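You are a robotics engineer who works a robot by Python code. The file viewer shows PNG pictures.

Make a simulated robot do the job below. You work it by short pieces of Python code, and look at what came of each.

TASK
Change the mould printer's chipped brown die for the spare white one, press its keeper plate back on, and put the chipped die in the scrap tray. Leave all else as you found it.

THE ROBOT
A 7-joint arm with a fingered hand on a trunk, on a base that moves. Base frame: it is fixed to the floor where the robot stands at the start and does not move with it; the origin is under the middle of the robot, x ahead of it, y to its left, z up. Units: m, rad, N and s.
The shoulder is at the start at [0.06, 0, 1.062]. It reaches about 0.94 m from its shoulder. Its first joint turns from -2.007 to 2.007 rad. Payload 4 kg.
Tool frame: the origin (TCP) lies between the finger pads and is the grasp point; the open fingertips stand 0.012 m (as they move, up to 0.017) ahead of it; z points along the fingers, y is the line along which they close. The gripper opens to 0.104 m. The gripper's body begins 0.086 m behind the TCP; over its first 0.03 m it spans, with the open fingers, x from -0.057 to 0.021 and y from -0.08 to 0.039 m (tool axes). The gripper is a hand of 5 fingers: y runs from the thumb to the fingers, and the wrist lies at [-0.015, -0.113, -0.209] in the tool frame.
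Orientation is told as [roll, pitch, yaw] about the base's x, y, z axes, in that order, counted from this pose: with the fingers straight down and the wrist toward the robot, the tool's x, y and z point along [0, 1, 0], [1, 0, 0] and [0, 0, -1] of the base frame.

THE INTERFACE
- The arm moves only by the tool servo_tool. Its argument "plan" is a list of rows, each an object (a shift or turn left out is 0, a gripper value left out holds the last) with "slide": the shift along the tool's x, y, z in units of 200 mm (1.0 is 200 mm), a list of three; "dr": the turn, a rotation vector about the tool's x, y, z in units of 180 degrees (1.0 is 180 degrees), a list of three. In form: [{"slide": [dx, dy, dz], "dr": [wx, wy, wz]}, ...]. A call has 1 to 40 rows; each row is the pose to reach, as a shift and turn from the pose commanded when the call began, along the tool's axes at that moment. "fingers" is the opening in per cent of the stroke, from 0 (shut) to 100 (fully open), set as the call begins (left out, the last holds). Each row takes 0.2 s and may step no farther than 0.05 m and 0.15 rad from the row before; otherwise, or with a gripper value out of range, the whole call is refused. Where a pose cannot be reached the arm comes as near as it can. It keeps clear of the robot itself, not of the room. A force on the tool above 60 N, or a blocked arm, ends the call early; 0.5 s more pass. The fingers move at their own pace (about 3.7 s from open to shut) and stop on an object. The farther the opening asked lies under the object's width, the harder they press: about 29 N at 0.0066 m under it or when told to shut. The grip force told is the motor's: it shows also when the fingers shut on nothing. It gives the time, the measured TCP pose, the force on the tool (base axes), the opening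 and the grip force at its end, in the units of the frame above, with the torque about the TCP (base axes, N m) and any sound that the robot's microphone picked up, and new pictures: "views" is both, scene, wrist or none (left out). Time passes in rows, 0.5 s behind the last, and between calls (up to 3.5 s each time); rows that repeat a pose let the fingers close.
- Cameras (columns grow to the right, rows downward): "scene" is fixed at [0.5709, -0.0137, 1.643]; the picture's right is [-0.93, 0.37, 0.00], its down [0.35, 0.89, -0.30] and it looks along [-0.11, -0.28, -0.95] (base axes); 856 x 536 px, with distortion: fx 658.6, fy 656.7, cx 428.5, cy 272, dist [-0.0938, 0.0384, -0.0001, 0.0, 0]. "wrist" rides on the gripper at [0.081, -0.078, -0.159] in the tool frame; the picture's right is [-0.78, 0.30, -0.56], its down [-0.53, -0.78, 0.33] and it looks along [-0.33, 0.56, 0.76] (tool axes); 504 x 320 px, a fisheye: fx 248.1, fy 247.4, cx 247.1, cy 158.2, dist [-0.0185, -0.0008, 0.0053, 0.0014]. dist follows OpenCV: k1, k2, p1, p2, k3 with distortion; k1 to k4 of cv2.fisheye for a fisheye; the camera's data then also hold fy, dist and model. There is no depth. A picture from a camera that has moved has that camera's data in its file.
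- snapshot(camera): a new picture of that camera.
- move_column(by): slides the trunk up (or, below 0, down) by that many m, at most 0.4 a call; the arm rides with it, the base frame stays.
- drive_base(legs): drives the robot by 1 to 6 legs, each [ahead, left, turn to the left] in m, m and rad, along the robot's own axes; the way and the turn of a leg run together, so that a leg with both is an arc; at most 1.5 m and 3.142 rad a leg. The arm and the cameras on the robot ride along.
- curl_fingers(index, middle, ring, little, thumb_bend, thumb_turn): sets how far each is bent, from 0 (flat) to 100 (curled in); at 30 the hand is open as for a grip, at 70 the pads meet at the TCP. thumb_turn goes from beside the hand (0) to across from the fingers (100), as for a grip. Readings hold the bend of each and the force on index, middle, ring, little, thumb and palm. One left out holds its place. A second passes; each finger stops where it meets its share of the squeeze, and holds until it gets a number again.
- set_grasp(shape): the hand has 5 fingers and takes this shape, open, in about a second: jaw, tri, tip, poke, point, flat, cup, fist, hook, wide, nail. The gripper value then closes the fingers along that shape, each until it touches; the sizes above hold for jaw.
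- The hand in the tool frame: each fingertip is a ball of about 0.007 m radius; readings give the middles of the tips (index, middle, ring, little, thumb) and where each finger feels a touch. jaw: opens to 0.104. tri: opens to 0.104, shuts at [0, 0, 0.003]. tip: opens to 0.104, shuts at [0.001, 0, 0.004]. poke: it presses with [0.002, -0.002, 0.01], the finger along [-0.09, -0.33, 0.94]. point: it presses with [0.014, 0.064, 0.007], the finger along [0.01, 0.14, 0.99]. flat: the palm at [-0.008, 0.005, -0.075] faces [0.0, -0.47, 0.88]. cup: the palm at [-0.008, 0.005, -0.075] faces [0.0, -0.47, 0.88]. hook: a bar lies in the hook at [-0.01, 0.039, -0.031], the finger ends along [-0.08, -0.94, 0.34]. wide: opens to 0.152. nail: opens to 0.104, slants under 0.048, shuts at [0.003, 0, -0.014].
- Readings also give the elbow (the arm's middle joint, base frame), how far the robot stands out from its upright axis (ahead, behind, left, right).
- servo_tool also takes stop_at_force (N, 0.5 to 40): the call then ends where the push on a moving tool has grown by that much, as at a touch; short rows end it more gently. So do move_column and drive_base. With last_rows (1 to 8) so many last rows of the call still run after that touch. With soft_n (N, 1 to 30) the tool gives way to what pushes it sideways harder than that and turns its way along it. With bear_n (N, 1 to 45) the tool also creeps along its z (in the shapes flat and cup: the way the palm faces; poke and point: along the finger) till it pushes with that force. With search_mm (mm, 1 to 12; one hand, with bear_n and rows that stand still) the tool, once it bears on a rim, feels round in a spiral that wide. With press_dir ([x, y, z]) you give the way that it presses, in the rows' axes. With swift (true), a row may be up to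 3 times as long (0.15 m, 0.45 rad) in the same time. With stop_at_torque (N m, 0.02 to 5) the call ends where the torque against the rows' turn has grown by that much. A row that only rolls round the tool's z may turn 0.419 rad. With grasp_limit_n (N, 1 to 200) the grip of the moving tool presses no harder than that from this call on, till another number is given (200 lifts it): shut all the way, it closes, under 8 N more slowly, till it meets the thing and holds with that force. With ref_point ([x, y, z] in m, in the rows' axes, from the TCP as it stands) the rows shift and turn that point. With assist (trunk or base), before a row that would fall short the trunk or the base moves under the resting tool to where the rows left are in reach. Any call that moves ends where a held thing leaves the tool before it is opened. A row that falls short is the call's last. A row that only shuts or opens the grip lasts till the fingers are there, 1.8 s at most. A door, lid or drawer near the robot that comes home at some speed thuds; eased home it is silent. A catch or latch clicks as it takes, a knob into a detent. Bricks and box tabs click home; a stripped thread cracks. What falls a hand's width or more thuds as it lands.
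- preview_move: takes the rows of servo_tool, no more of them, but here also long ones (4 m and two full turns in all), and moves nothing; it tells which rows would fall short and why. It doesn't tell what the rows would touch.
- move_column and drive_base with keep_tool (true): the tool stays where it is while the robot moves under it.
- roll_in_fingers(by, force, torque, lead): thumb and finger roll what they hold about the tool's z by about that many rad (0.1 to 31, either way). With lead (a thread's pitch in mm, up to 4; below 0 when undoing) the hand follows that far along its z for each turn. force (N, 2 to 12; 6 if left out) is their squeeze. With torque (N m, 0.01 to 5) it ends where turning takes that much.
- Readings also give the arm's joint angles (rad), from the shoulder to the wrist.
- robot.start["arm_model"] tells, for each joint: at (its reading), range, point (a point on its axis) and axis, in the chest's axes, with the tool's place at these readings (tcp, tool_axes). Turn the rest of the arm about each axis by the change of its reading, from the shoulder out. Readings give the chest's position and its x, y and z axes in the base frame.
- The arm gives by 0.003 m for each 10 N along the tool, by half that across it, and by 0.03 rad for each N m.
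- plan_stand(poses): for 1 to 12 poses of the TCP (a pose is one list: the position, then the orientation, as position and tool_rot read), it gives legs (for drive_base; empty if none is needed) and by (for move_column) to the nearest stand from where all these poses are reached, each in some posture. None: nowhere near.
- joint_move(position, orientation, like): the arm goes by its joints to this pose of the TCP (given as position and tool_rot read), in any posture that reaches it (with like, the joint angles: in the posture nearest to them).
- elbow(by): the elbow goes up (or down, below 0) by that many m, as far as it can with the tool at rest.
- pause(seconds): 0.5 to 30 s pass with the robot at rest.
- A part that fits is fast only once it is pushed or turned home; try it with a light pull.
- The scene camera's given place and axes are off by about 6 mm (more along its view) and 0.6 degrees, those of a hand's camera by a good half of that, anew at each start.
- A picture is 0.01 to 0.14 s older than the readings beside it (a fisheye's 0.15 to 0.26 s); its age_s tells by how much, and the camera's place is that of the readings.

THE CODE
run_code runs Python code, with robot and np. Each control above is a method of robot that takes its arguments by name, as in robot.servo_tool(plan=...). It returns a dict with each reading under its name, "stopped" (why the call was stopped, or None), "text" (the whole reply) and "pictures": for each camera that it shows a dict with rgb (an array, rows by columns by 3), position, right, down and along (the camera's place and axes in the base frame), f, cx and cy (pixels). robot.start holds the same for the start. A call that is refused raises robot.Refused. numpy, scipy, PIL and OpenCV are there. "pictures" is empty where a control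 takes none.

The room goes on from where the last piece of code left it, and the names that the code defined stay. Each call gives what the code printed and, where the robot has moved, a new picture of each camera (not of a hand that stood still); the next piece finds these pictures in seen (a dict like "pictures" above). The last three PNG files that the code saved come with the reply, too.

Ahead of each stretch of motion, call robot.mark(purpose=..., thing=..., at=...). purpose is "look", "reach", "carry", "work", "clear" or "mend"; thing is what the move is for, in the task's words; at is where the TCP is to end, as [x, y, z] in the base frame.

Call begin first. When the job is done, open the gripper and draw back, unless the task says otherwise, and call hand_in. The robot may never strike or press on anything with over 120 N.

Request:
begin()

```text
The code runs in /workdir/runs/start0.
time_s: 0.0
position: [0.2672, -0.3025, 1.0235]
tool_rot: [0.0, -0.002, 0.001]
contact_force: [0.2, 0.4, 0.1]
ft_torque: [-0.04, 0.01, 0.0]
finger_gap: 0.1036
gripper_force: 0.1
shape: jaw
bend: [30.0, 30.0, 30.0, 30.0, 30.0, 97.0]
finger forces: [0.0, 0.0, 0.1, 0.1, 0.0, 0.0]
fingertips: [[0.0053, 0.0583, 0.0037], [-0.011, 0.0591, 0.0038], [-0.0277, 0.0594, -0.0006], [-0.0424, 0.0565, -0.0201], [-0.0005, -0.0584, 0.0029]]
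joint angles: [1.337, 0.086, 0.054, 2.021, 0.761, 0.981, -1.703]
elbow: [0.0655, -0.0284, 1.4114]
trunk travel left (down, up): [-0.642, 0.348]
robot x, y, heading: [-0.0004, 0.0022, 0.003]
stands out: [0.343, 0.276, 0.276, 0.366]
chest position: [-0.0006, -0.0002, 1.0615]
chest axes: [[1.0, 0.0, -0.0003], [0.0, 1.0, 0.0002], [0.0003, -0.0002, 1.0]]
at 0 s; pictures: scene, wrist
```

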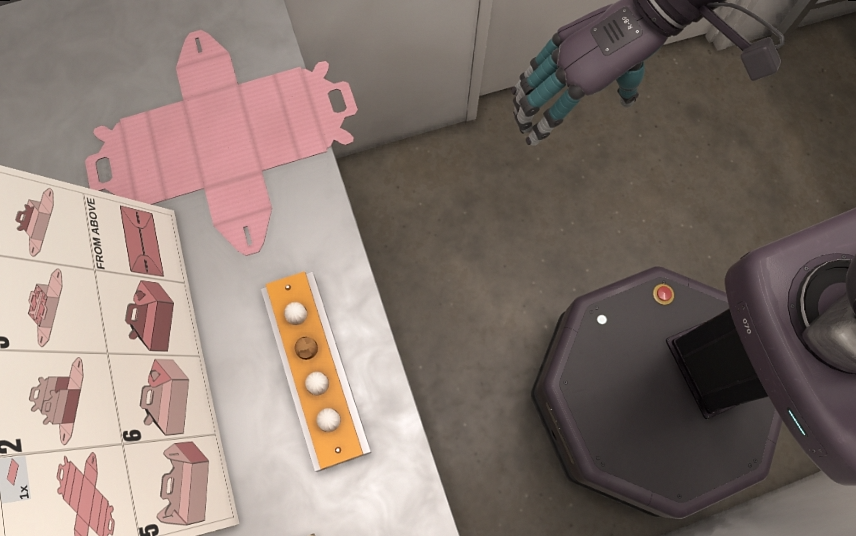

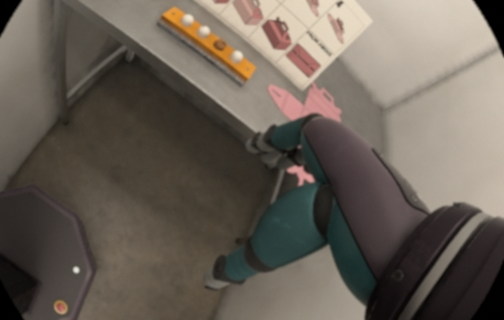

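```python
from PIL import Image
import cv2
s=robot.start
print({k:v for k,v in s.items() if k not in('pictures','text')})
for c,p in s['pictures'].items():
    print(c,{k:v for k,v in p.items() if k!='rgb'})
def crop(p,box,sc,name):
    im=Image.fromarray(p['rgb'] if isinstance(p,dict) else p).crop(box)
    im=im.resize((int(im.width*sc),int(im.height*sc)),Image.BICUBIC); im.save(name)
crop(s['pictures']['scene'],(230,250,430,536),4,'a.png')
crop(s['pictures']['wrist'],(0,0,400,200),3.5,'b.png')
```

```text
{'stopped': None, 'time_s': 0.0, 'position': [0.2672, -0.3025, 1.0235], 'tool_rot': [0.0, -0.002, 0.001], 'contact_force': [0.2, 0.4, 0.1], 'ft_torque': [-0.04, 0.01, 0.0], 'finger_gap': 0.1036, 'gripper_force': 0.1, 'shape': 'jaw', 'bend': [30.0, 30.0, 30.0, 30.0, 30.0, 97.0], 'finger forces': [0.0, 0.0, 0.1, 0.1, 0.0, 0.0], 'fingertips': [[0.0053, 0.0583, 0.0037], [-0.011, 0.0591, 0.0038], [-0.0277, 0.0594, -0.0006], [-0.0424, 0.0565, -0.0201], [-0.0005, -0.0584, 0.0029]], 'joint angles': [1.337, 0.086, 0.054, 2.021, 0.761, 0.981, -1.703], 'elbow': [0.0655, -0.0284, 1.4114], 'trunk travel left (down, up)': [-0.642, 0.348], 'robot x, y, heading': [-0.0004, 0.0022, 0.003], 'stands out': [0.343, 0.276, 0.276, 0.366], 'chest position': [-0.0006, -0.0002, 1.0615], 'chest axes': [[1.0, 0.0, -0.0003], [0.0, 1.0, 0.0002], [0.0003, -0.0002, 1.0]], 'arm_model': {'at': [1.3364, 0.0857, 0.05393, 2.02109, 0.76131, 0.98122, -1.70414], 'range': [[-1.95477, 1.95477], [-0.31416, 2.70526], [-2.56563, 2.56563], [0.03491, 2.6529], [-2.86234, 2.86234], [-2.00713, 2.00713], [-3.00197, 3.00197]], 'point': [[0.0597, 0.0001, -0.0999], [0.0597, 0.0002, 0.0001], [0.0617, -0.0086, 0.1047], [0.0665, -0.0289, 0.3489], [0.0942, -0.1212, 0.2917], [0.1529, -0.3172, 0.1702], [0.195, -0.3172, 0.1143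]], 'axis': [[0.0003, -0.0002, -1.0], [0.9727, 0.2323, 0.0003], [0.0196, -0.0831, 0.9964], [0.9588, 0.2841, 0.0048], [0.2467, -0.8238, -0.5104], [0.7913, -0.1328, 0.5968], [0.6021, 0.0, -0.7984]], 'slides': [False, False, False, False, False, False, False], 'tcp': [0.2664, -0.3022, -0.039], 'tool_axes': [[-0.0002, 1.0, -0.0002], [1.0, 0.0002, 0.0004], [0.0004, -0.0002, -1.0]]}}
scene {'position': array([ 0.5709, -0.0137,  1.643 ]), 'right': array([-0.9289,  0.3704,  0.    ]), 'down': array([ 0.3533,  0.886 , -0.3003]), 'along': array([-0.1112, -0.279 , -0.9538]), 'f': 658.6, 'cx': 428.5, 'cy': 272.0, 'fy': 656.7, 'dist': array([-0.0938,  0.0384, -0.0001,  0.    ,  0.    ]), 'model': 'radial', 'age_s': 0.103}
wrist {'position': array([ 0.1884, -0.2212,  1.1815]), 'right': array([ 0.2969, -0.7766,  0.5556]), 'down': array([-0.777 , -0.5347, -0.3322]), 'along': array([ 0.5551, -0.3331, -0.7622]), 'f': 248.1, 'cx': 247.1, 'cy': 158.2, 'fy': 247.4, 'dist': array([-0.0185, -0.0008,  0.0053,  0.0014]), 'model': 'fisheye', 'age_s': 0.18}
at 0 s; pictures: a.png, b.png
```

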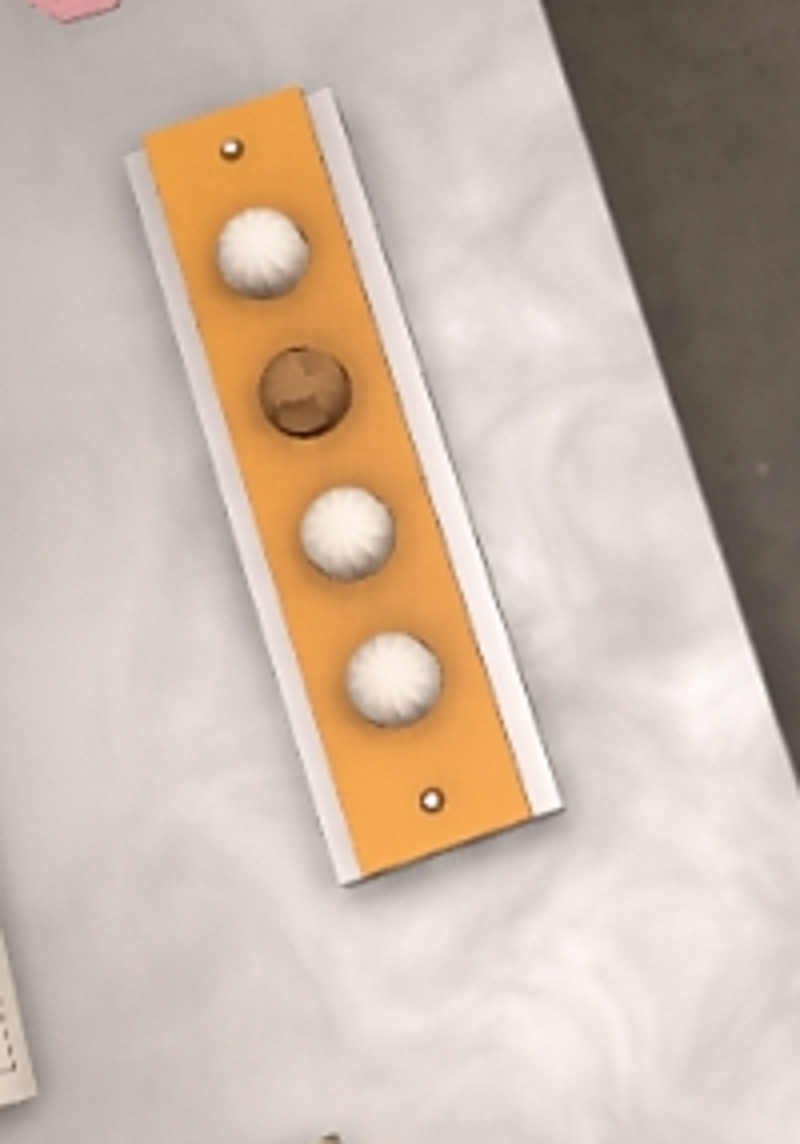

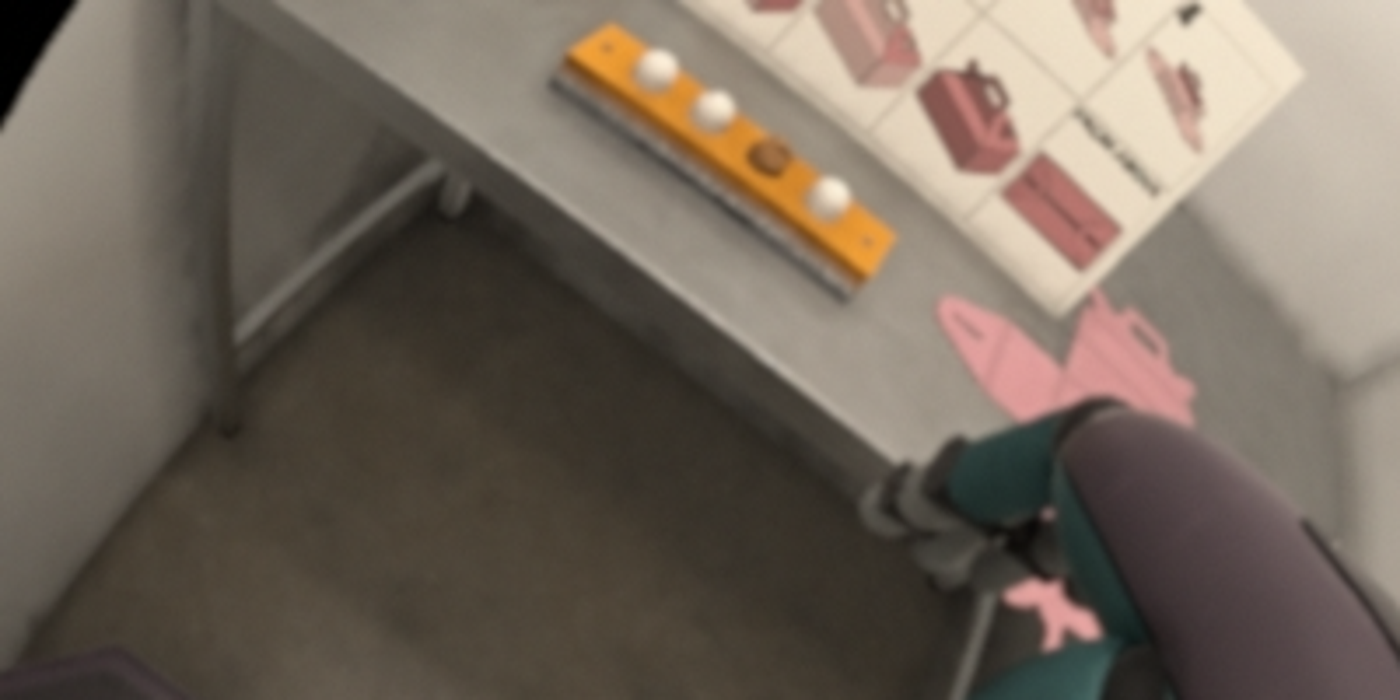

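```python
from scipy.spatial.transform import Rotation as Rot
def Kof(p): return np.array([[p['f'],0,p['cx']],[0,p['fy'],p['cy']],[0,0,1.]])
def Rof(p): return np.array([p['right'],p['down'],p['along']]).T
def ray(p,uv):
    pt=np.array(uv,float).reshape(1,1,2)
    if p['model']=='fisheye': n=cv2.fisheye.undistortPoints(pt,Kof(p),np.array(p['dist'],float))
    else: n=cv2.undistortPoints(pt,Kof(p),np.array(p['dist'],float))
    d=Rof(p)@np.array([n[0,0,0],n[0,0,1],1.]); return np.array(p['position']),d/np.linalg.norm(d)
def proj(p,X):
    X=np.atleast_2d(np.array(X,float)); c=(X-p['position'])@Rof(p)
    if p['model']=='fisheye': u,_=cv2.fisheye.projectPoints(c.reshape(-1,1,3),np.zeros(3),np.zeros(3),Kof(p),np.array(p['dist'],float))
    else: u,_=cv2.projectPoints(c,np.zeros(3),np.zeros(3),Kof(p),np.array(p['dist'],float))
    return u.reshape(-1,2)
def onz(p,uv,z):
    o,d=ray(p,uv); return o+d*(z-o[2])/d[2]
def tri(obs):
    A=np.zeros((3,3));b=np.zeros(3);rs=[ray(p,uv) for p,uv in obs]
    for o,d in rs:
        M=np.eye(3)-np.outer(d,d);A+=M;b+=M@o
    X=np.linalg.solve(A,b)
    return X,[np.linalg.norm(np.cross(X-o,d)) for o,d in rs]
np.set_printoptions(precision=4,suppress=True)
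S0=s['pictures']['scene'];W0=s['pictures']['wrist']
sc=lambda x,y:(230+(x+.5)/4-.5,250+(y+.5)/4-.5); wc=lambda x,y:((x+.5)/3.5-.5,(y+.5)/3.5-.5)
for n,a,b in [('dowelR',(231,149),(868,241)),('d1',(263,253),(829,197)),('brown',(305,392),(769,157)),('d3',(348,533),(713,110)),('d4',(393,679),(656,69)),('dowelL',(432,800),(608,48)),
  ('c near R',(300,86),(868,277)),('c far R',(144,136),(897,236)),('c near L',(531,815),(567,53)),('c far L',(362,877),(612,22))]:
    print(n,*tri([(S0,sc(*a)),(W0,wc(*b))]))
print(tri([(S0,(175,211)),(W0,wc(1058,318))]))
print(tri([(S0,(251,255)),(W0,wc(943,299))]))
```

```text
dowelR [ 0.6517 -0.2951  0.8372] [np.float64(0.0024935891199523033), np.float64(0.0024935891199522144)]
d1 [ 0.6519 -0.256   0.8463] [np.float64(0.002379458171931987), np.float64(0.002379458171931919)]
brown [ 0.6539 -0.2096  0.8423] [np.float64(0.0031713320016735166), np.float64(0.00317133200167363)]
d3 [ 0.6549 -0.1619  0.8465] [np.float64(0.003938300539494697), np.float64(0.003938300539494776)]
d4 [ 0.6562 -0.1151  0.847 ] [np.float64(0.004648306615291194), np.float64(0.004648306615291204)]
dowelL [ 0.6579 -0.0782  0.8385] [np.float64(0.004832830374695878), np.float64(0.004832830374695919)]
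c near R [ 0.6245 -0.3076  0.8346] [np.float64(0.0027628523793824106), np.float64(0.002762852379382511)]
c far R [ 0.6766 -0.3102  0.8372] [np.float64(0.0018625808559898291), np.float64(0.001862580855989775)]
c near L [ 0.6318 -0.0631  0.8368] [np.float64(0.005321405029780501), np.float64(0.005321405029780387)]
c far L [ 0.6843 -0.0641  0.8397] [np.float64(0.005444619818757529), np.float64(0.0054446198187574546)]
(array([ 0.7664, -0.4673,  0.8138]), [np.float64(0.0005862255131046528), np.float64(0.0005862255131044574)])
(array([ 0.6867, -0.3676,  0.8111]), [np.float64(0.00013864781243894797), np.float64(0.00013864781243887105)])
at 0 s; pictures: none, as the robot has not moved
```

```python
def ortho(p,z,xr,yr,res,name=None,grid=0.05):
    xs=np.arange(xr[1],xr[0],-res);ys=np.arange(yr[1],yr[0],-res)
    X,Y=np.meshgrid(xs,ys,indexing='ij')
    P=np.stack([X.ravel(),Y.ravel(),np.full(X.size,z)],1)
    u=proj(p,P); c=(P-p['position'])@Rof(p)
    bad=c[:,2]<=0.01
    if p['model']!='fisheye': bad|=np.hypot(c[:,0],c[:,1])/np.maximum(c[:,2],1e-6)>1.0
    u[bad]=-10
    u=u.reshape(X.shape+(2,)).astype(np.float32)
    im=cv2.remap(np.ascontiguousarray(p['rgb']),u[...,0],u[...,1],cv2.INTER_CUBIC)
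    if grid:
        ov=im.copy()
        for x in np.arange(np.ceil(xr[0]/grid)*grid,xr[1],grid):
            r=int(round((xr[1]-x)/res));cv2.line(ov,(0,r),(im.shape[1],r),(0,255,255),1)
        for y in np.arange(np.ceil(yr[0]/grid)*grid,yr[1],grid):
            r=int(round((yr[1]-y)/res));cv2.line(ov,(r,0),(r,im.shape[0]),(0,255,255),1)
        im=cv2.addWeighted(im,.75,ov,.25,0)
        for x in np.arange(np.ceil(xr[0]/grid)*grid,xr[1],grid):
            r=int(round((xr[1]-x)/res));cv2.putText(im,'%.2f'%x,(2,r-2),0,.4,(0,0,255),1)
        for y in np.arange(np.ceil(yr[0]/grid)*grid,yr[1],grid):
            r=int(round((yr[1]-y)/res));cv2.putText(im,'%.2f'%y,(r+2,12),0,.4,(0,0,255),1)
    if name: Image.fromarray(im).save(name)
    return im
ortho(S0,0.812,(0.4,1.3),(-0.8,0.6),0.0012,'a.png',0.1)
ortho(W0,0.812,(0.4,1.3),(-0.8,0.6),0.0012,'b.png',0.1)
crop(S0,(280,516,350,536),12,'c.png')
```

```text
at 0 s; pictures: a.png, b.png, c.png
```

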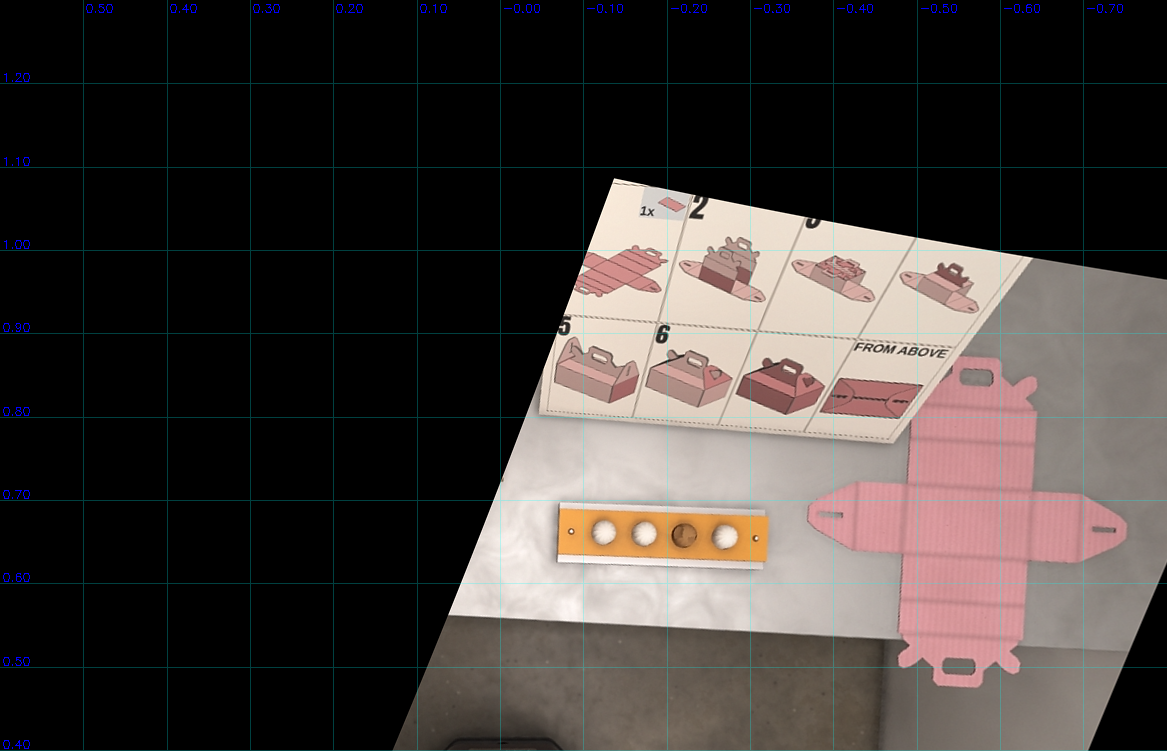

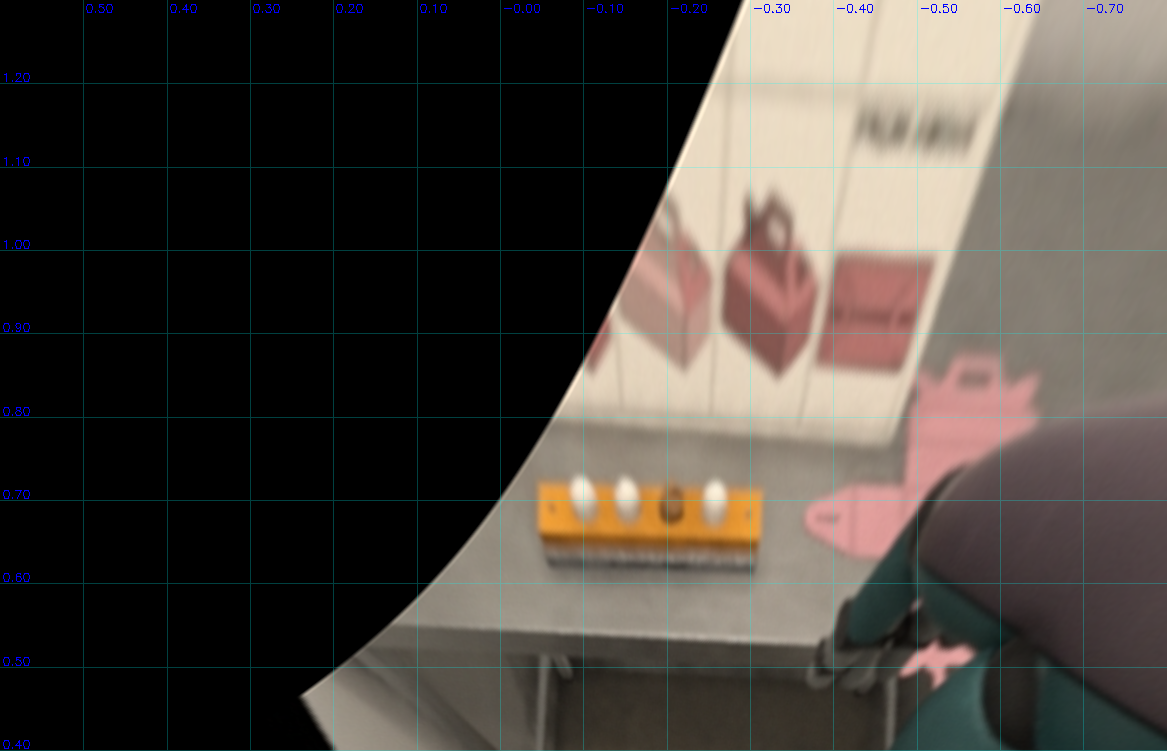

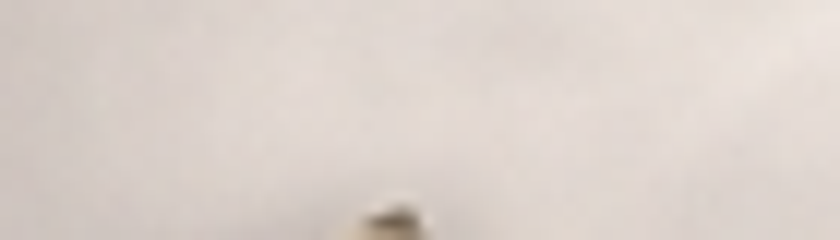

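```python
R0=np.array([[0,1,0],[1,0,0],[0,0,-1.]]).T
def Rrpy(r): return Rot.from_euler('xyz',r).as_matrix()@R0
def rpy(R): return Rot.from_matrix(R@R0.T).as_euler('xyz')
Rs=Rrpy(s['tool_rot']);ps=np.array(s['position'])
camt=Rs.T@(W0['position']-ps);camR=Rs.T@Rof(W0);print(camt,camR)
def wcam(p,r):
    R=Rrpy(r);c=dict(W0);c['position']=np.array(p)+R@camt;M=R@camR
    c['right'],c['down'],c['along']=M.T;return c
for p,r in [((0.50,-0.15,1.04),(0,0,0.7)),((0.52,-0.10,1.04),(0,0,0.8)),((0.55,-0.15,1.03),(0.3,0,0.5)),((0.52,-0.12,1.03),(0.3,-0.1,0.5))]:
    c=wcam(p,r);print(p,r,c['position'],c['along'])
    for X in [(0.65,-0.3),(0.65,-0.06),(0.72,0),(0.6,0.1),(0.6,0.3),(0.75,0.15),(0.8,0.3),(0.9,0.1)]:
        print('  ',X,proj(c,(*X,0.812))[0].round())
```

```text
[ 0.0814 -0.0784 -0.1582] [[-0.7769 -0.5339 -0.3337]
 [ 0.2972 -0.7782  0.5532]
 [-0.555   0.3306  0.7633]]
(0.5, -0.15, 1.04) (0, 0, 0.7) [ 0.3876 -0.1383  1.1982] [ 0.6381  0.1012 -0.7633]
   (0.65, -0.3) [269. 266.]
   (0.65, -0.06) [218. 153.]
   (0.72, 0) [234. 120.]
   (0.6, 0.1) [168.  86.]
   (0.6, 0.3) [145.  19.]
   (0.75, 0.15) [219.  63.]
   (0.8, 0.3) [214.  22.]
   (0.9, 0.1) [270.  78.]
(0.52, -0.1, 1.04) (0, 0, 0.8) [ 0.407  -0.0995  1.1982] [ 0.6248  0.1644 -0.7633]
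   (0.65, -0.3) [267. 302.]
   (0.65, -0.06) [225. 186.]
   (0.72, 0) [243. 151.]
   (0.6, 0.1) [177. 111.]
   (0.6, 0.3) [159.  36.]
   (0.75, 0.15) [232.  89.]
   (0.8, 0.3) [230.  43.]
   (0.9, 0.1) [284. 106.]
(0.55, -0.15, 1.03) (0.3, 0, 0.5) [ 0.4663 -0.1604  1.2051] [ 0.5302  0.1835 -0.8278]
   (0.65, -0.3) [304. 271.]
   (0.65, -0.06) [216. 171.]
   (0.72, 0) [224. 131.]
   (0.6, 0.1) [145. 122.]
   (0.6, 0.3) [107.  65.]
   (0.75, 0.15) [193.  79.]
   (0.8, 0.3) [177.  40.]
   (0.9, 0.1) [252.  73.]
(0.52, -0.12, 1.03) (0.3, -0.1, 0.5) [ 0.4213 -0.1386  1.1964] [ 0.6003  0.2218 -0.7685]
   (0.65, -0.3) [321. 281.]
   (0.65, -0.06) [233. 188.]
   (0.72, 0) [238. 149.]
   (0.6, 0.1) [161. 139.]
   (0.6, 0.3) [118.  81.]
   (0.75, 0.15) [204.  98.]
   (0.8, 0.3) [186.  60.]
   (0.9, 0.1) [260.  94.]
at 0 s; pictures: none, as the robot has not moved
```

```python
from scipy.spatial.transform import Slerp
from scipy.interpolate import PchipInterpolator
last=s
cmd_p=np.array(s['position']);cmd_R=Rrpy([0,0,0])
LOG=[]
def show(r,extra=()):
    for k in ('stopped','time_s','position','tool_rot','contact_force','ft_torque','finger_gap','gripper_force','finger forces')+tuple(extra):
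        print(k,r.get(k),end='; ')
    print({k:v for k,v in r.items() if k not in s and k not in('text','pictures')})
def row(p,R):
    return {'slide':(cmd_R.T@(np.array(p)-cmd_p)/0.2).tolist(),'dr':(Rot.from_matrix(cmd_R.T@R).as_rotvec()/np.pi).tolist()}
def path(wps,step=0.04,astep=0.12,ease=True):
    Ps=[cmd_p];Rs_=[cmd_R]
    for p,r in wps:
        Ps.append(np.array(p,float));Rs_.append(Rs_[-1] if r is None else (np.array(r) if np.ndim(r)==2 else Rrpy(r)))
    L=[0]
    for i in range(1,len(Ps)):
        L.append(L[-1]+max(np.linalg.norm(Ps[i]-Ps[i-1])/step,Rot.from_matrix(Rs_[i-1].T@Rs_[i]).magnitude()/astep,1e-3))
    f=PchipInterpolator(L,np.array(Ps),axis=0);sl=Slerp(L,Rot.from_matrix(Rs_))
    n=max(1,int(np.ceil(L[-1]))+(1 if ease and L[-1]>2 else 0))
    while True:
        w=np.ones(n)
        if ease and n>3: w[0]=w[-1]=.5
        t=np.minimum(np.cumsum(w)/w.sum()*L[-1],L[-1])
        P=f(t);Q=sl(t).as_matrix()
        if np.linalg.norm(np.diff(np.vstack([cmd_p,P]),axis=0),axis=1).max()<0.049: break
        n+=1
    return list(zip(P,Q))
def sync(r):
    global cmd_p,cmd_R,last
    last=r;cmd_p=np.array(r['position']);cmd_R=Rrpy(r['tool_rot'])
def go(wps,step=0.04,astep=0.12,hold=0,ease=True,quiet=False,**kw):
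    global cmd_p,cmd_R,last
    ps_=path(wps,step,astep,ease) if wps else [(cmd_p,cmd_R)]
    ps_+=[ps_[-1]]*hold
    r=robot.servo_tool(plan=[row(p,R) for p,R in ps_],**kw)
    last=r;LOG.append(r)
    if r['stopped'] or 'bear_n' in kw or 'soft_n' in kw: sync(r)
    else: cmd_p,cmd_R=np.array(ps_[-1][0]),ps_[-1][1]
    if not quiet: show(r);print('   err',np.array(r['position'])-cmd_p)
    return r
def prev(wps,**k):
    r=robot.preview_move(plan=[row(p,R) for p,R in path(wps,**k)][-40:]);print(r['text'])
prev([((0.52,-0.17,1.02),(0,0,0.7)),((0.655,-0.186,0.9),(0,0,-0.03)),((0.655,-0.186,0.83),(0,0,-0.03))])
robot.mark(purpose='look',thing='spare white die and scrap tray',at=[0.52,-0.17,1.02])
r=go([((0.52,-0.17,1.02),(0,0,0.7))],fingers=80)
```

```text
every row is in reach
fingertips at the last pose, as now bent (base frame): [[0.713, -0.182, 0.827], [0.713, -0.199, 0.826], [0.713, -0.216, 0.83], [0.71, -0.231, 0.849], [0.596, -0.184, 0.828]]
stopped None; time_s 2.8; position [0.5202, -0.1708, 1.0199]; tool_rot [0.003, 0.005, 0.699]; contact_force [0.6, -0.4, 0.6]; ft_torque [0.02, -0.05, -0.02]; finger_gap 0.0835; gripper_force 0.0; finger forces [0.0, 0.0, 0.0, 0.1, 0.0, 0.0]; {"joints allow a turn about the tool's z of": [1.047, -1.92]}
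   err [ 0.0002 -0.0008 -0.0001]
at 3 s; pictures: scene, wrist
```

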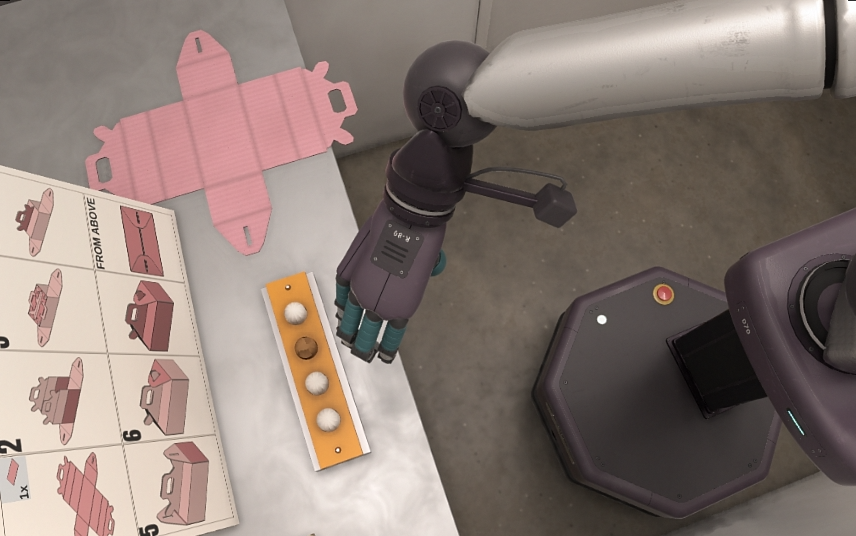

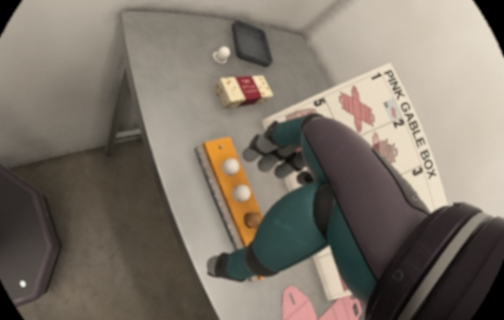

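```python
def avg(cam,n=6):
    ps_=[robot.snapshot(camera=cam)['pictures'][cam] for _ in range(n)]
    p=dict(ps_[-1]);p['rgb']=np.mean([q['rgb'] for q in ps_],0).round().astype(np.uint8);return p
W1=seen['wrist'];S1=seen['scene']
crop(W1,(170,0,330,130),7,'a.png')
crop(W1,(170,125,300,290),6,'b.png')
ortho(W1,0.812,(0.45,1.15),(-0.45,0.6),0.001,'c.png',0.05)
```

```text
at 3 s; pictures: a.png, b.png, c.png
```

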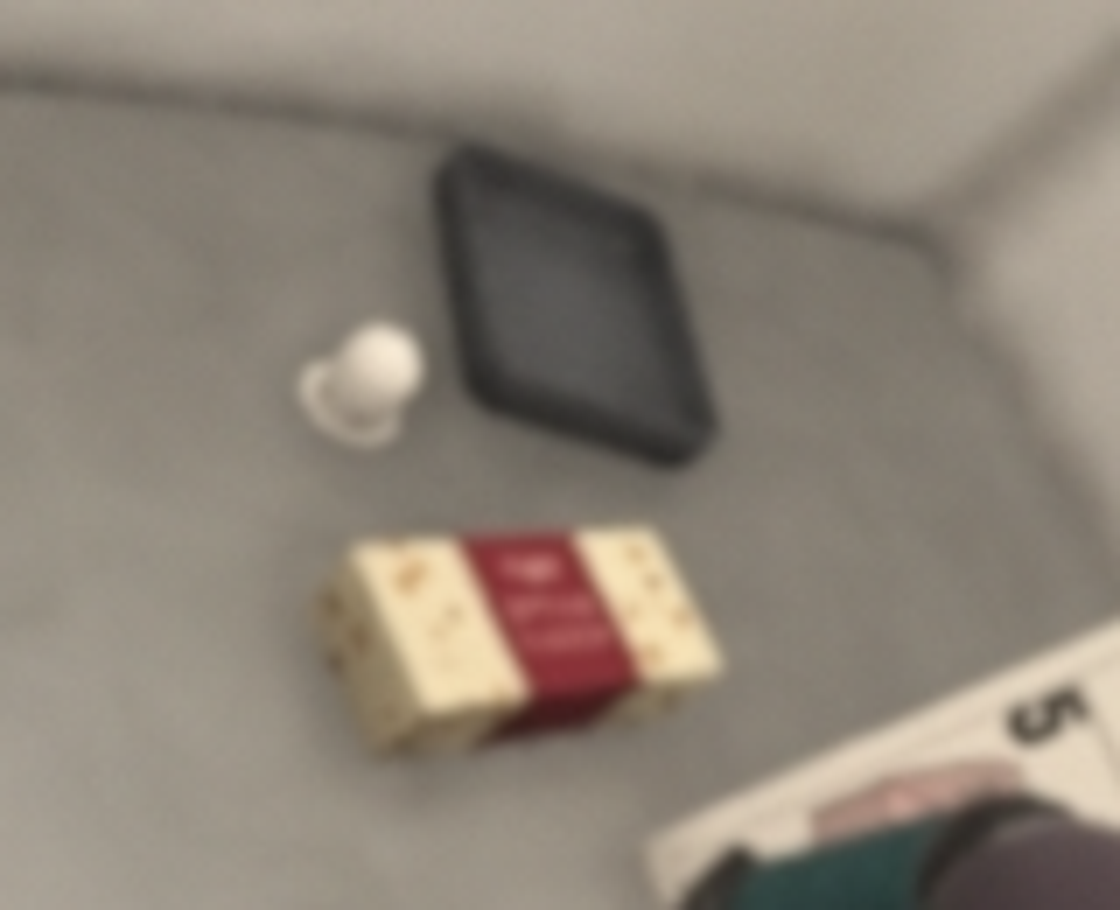

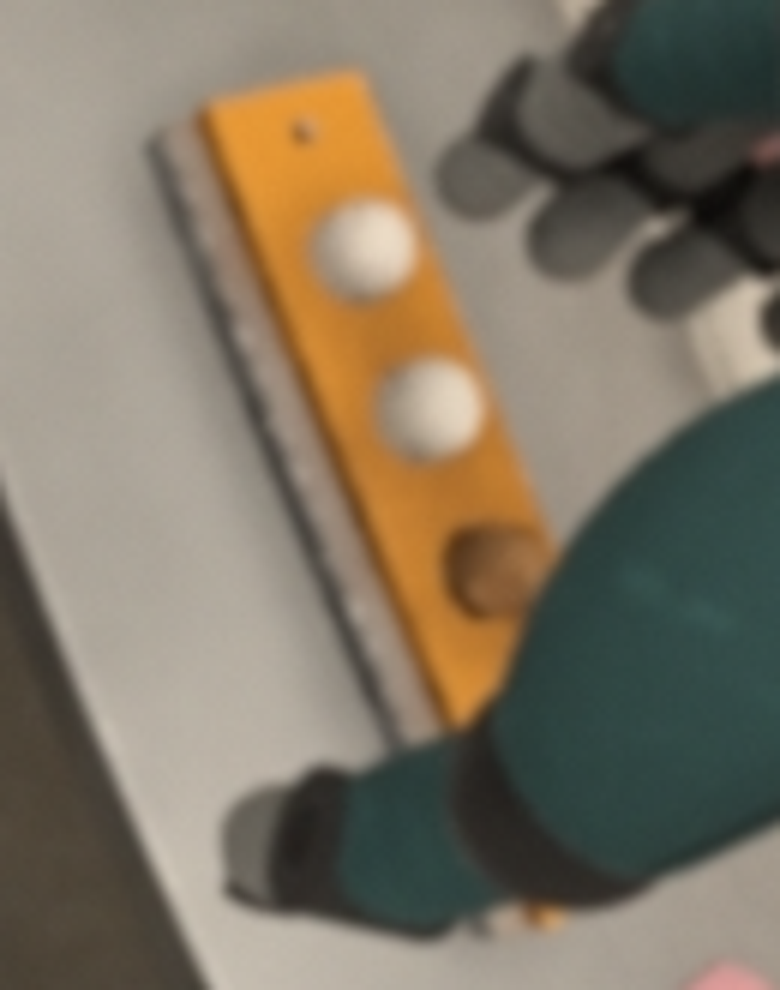

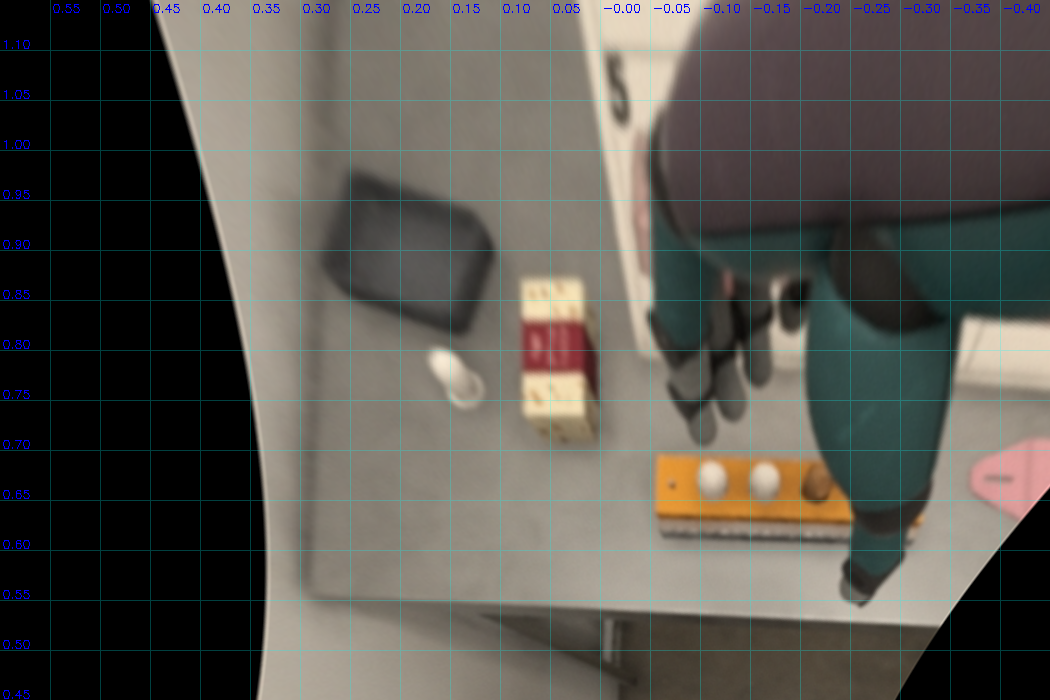

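```python
W1=avg('wrist');S1=avg('scene');r1=last
def tips(r): return np.array(r['position'])+np.array(r['fingertips'])@Rrpy(r['tool_rot']).T
def view(p,box,sc,name,pts=None,lines=None,balls=None,sharp=0):
    a=p['rgb']
    if sharp:
        a=a.astype(np.float32);a=np.clip(a+sharp*(a-cv2.GaussianBlur(a,(0,0),1.5)),0,255).astype(np.uint8)
    im=Image.fromarray(a).crop(box);im=np.array(im.resize((int(im.width*sc),int(im.height*sc)),Image.BICUBIC))
    T=lambda u:((np.array(u)-box[:2]+.5)*sc-.5)
    if pts is not None:
        for u in T(proj(p,pts)): cv2.drawMarker(im,tuple(int(round(v)) for v in u),(255,0,0),0,9,1)
    for L in lines or []:
        cv2.polylines(im,[(T(proj(p,L))*16).round().astype(np.int32)],False,(0,255,0),1,cv2.LINE_AA,4)
    if balls is not None:
        for b in balls:
            d=b-p['position'];d/=np.linalg.norm(d);e=np.cross(d,[1,0,0.3]);e/=np.linalg.norm(e);f=np.cross(d,e)
            t=np.linspace(0,2*np.pi,40)[:,None]
            cv2.polylines(im,[(T(proj(p,b+.007*(np.cos(t)*e+np.sin(t)*f)))*16).round().astype(np.int32)],False,(255,0,0),1,cv2.LINE_AA,4)
    Image.fromarray(im).save(name)
    return lambda x,y:(box[0]+(x+.5)/sc-.5,box[1]+(y+.5)/sc-.5)
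fa=view(W1,(180,120,320,300),6,'a.png',balls=tips(r1),sharp=1.5)
fb=view(S1,(250,230,470,480),4.5,'b.png',balls=tips(r1))
fc=view(S0,(490,40,670,160),6,'c.png',balls=tips(s))
print(r1['fingertips'])
```

```text
[[0.0061, 0.0482, 0.0041], [-0.011, 0.0484, 0.0043], [-0.0264, 0.0499, -0.0004], [-0.042, 0.0461, -0.0136], [-0.0005, -0.0503, 0.0034]]
at 3 s; pictures: a.png, b.png, c.png
```

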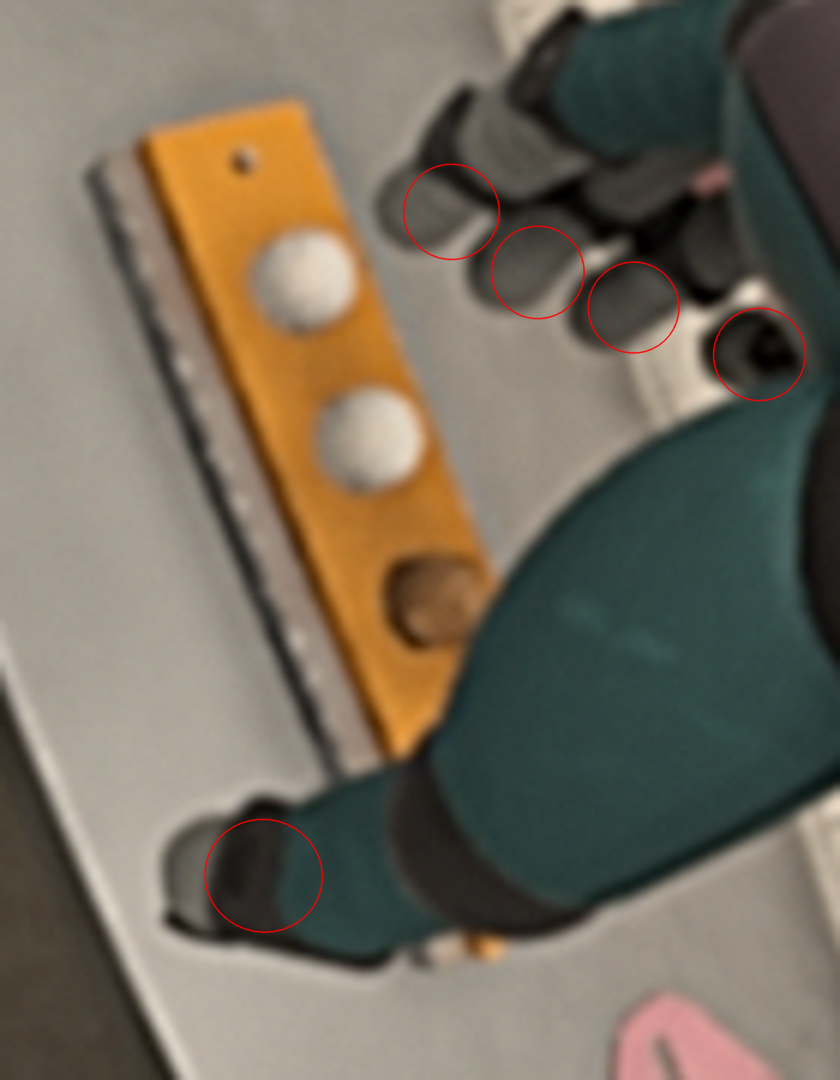

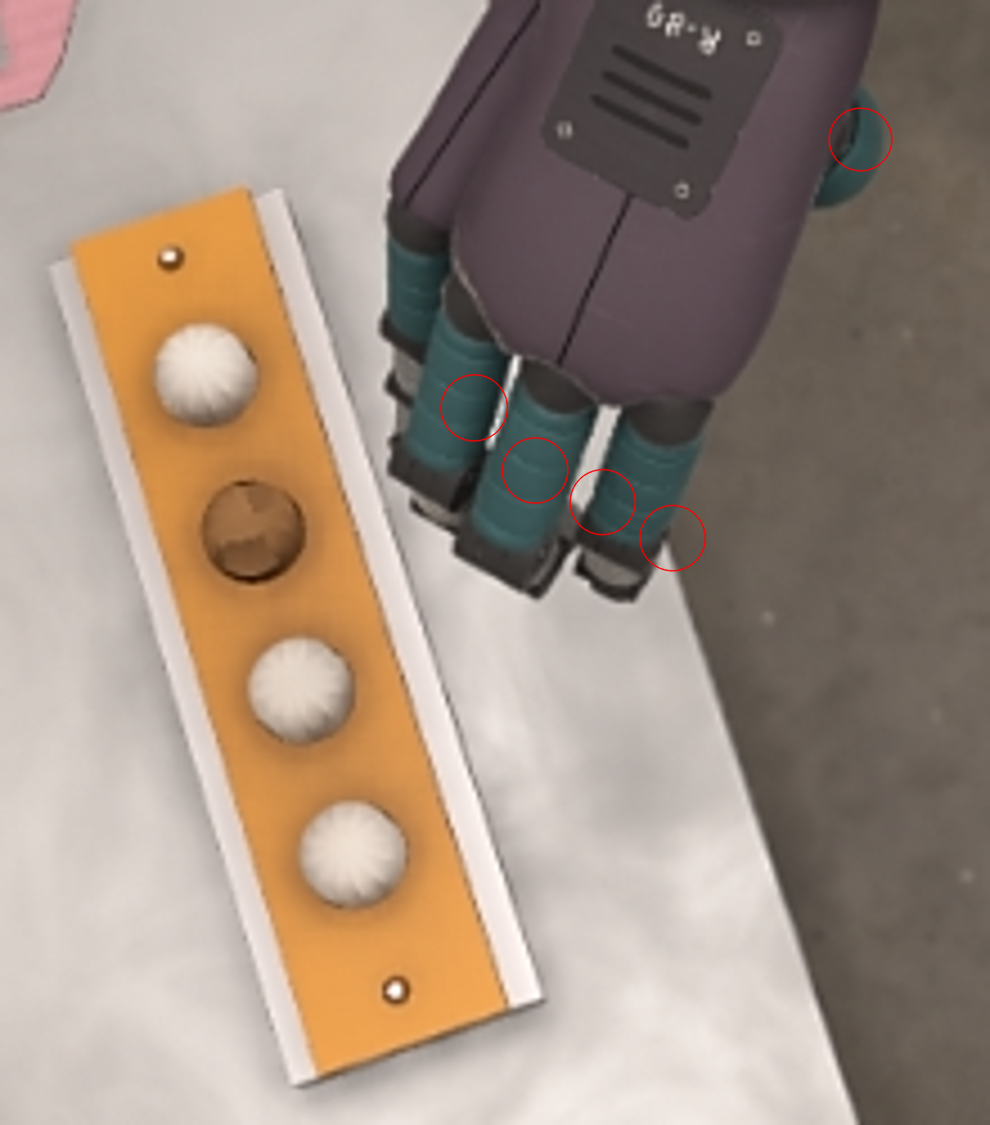

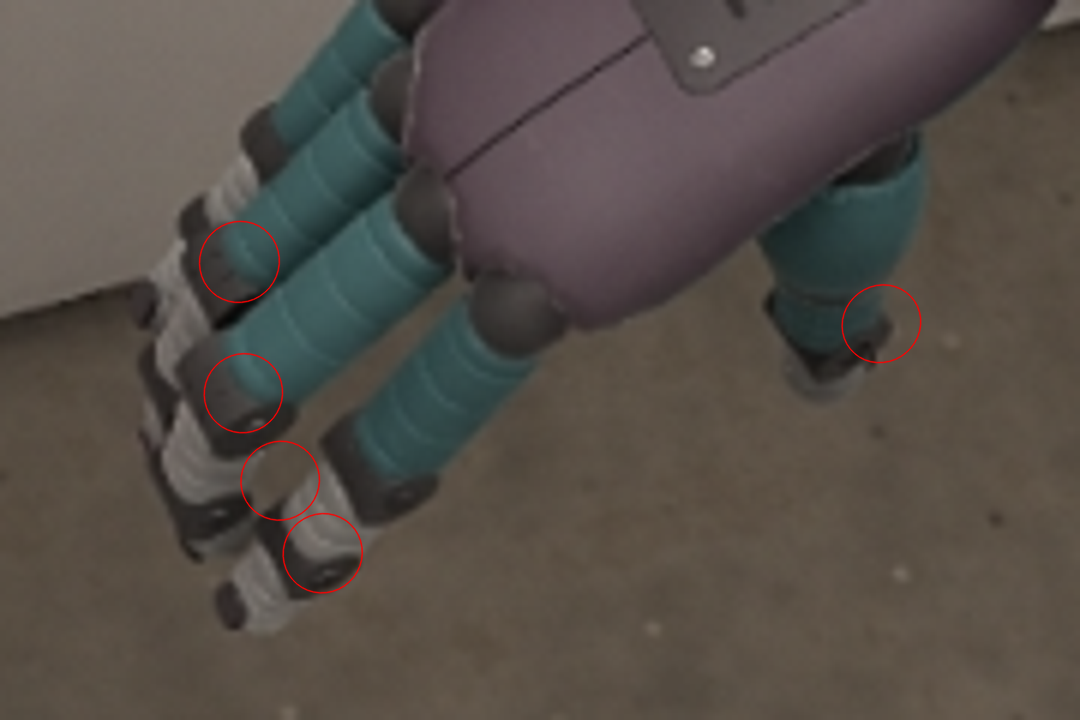

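```python
def blob(p,uv,rad,score,it=4,fr=0.5):
    a=score(p['rgb'].astype(float));u=np.array(uv,float)
    yy,xx=np.mgrid[:a.shape[0],:a.shape[1]]
    for _ in range(it):
        m=np.hypot(xx-u[0],yy-u[1])<rad
        v=a[m];lo,hi=np.percentile(v,10),np.percentile(v,97)
        w=np.clip((v-(lo+(fr-.15)*(hi-lo)))/(.3*(hi-lo)),0,1)
        u=np.array([(xx[m]*w).sum(),(yy[m]*w).sum()])/w.sum()
    return u
fd=view(W0,(150,0,390,200),5,'a.png',sharp=1.5)
fe=view(W1,(250,50,460,320),4.5,'b.png',sharp=1.5)
ff=view(S1,(0,150,290,536),3.3,'c.png')
gray=lambda a:a.mean(2); red=lambda a:a[...,0]-a[...,2]
print(blob(S0,(602,320),8,gray),blob(W0,(76,270),6,gray),blob(W1,(23,284),6,gray),blob(S0,(664,294),14,red),blob(W0,(61,307),11,red))
print(r1['robot x, y, heading'],r1['chest position'])
```

```text
[601.4645 319.0093] [ 75.722  269.5102] [ 22.3959 283.3985] [663.227  293.6346] [ 60.3523 306.4858]
[-0.0004, 0.0022, 0.003] [0.0012, 0.0005, 1.0624]
at 3 s; pictures: a.png, b.png, c.png
```

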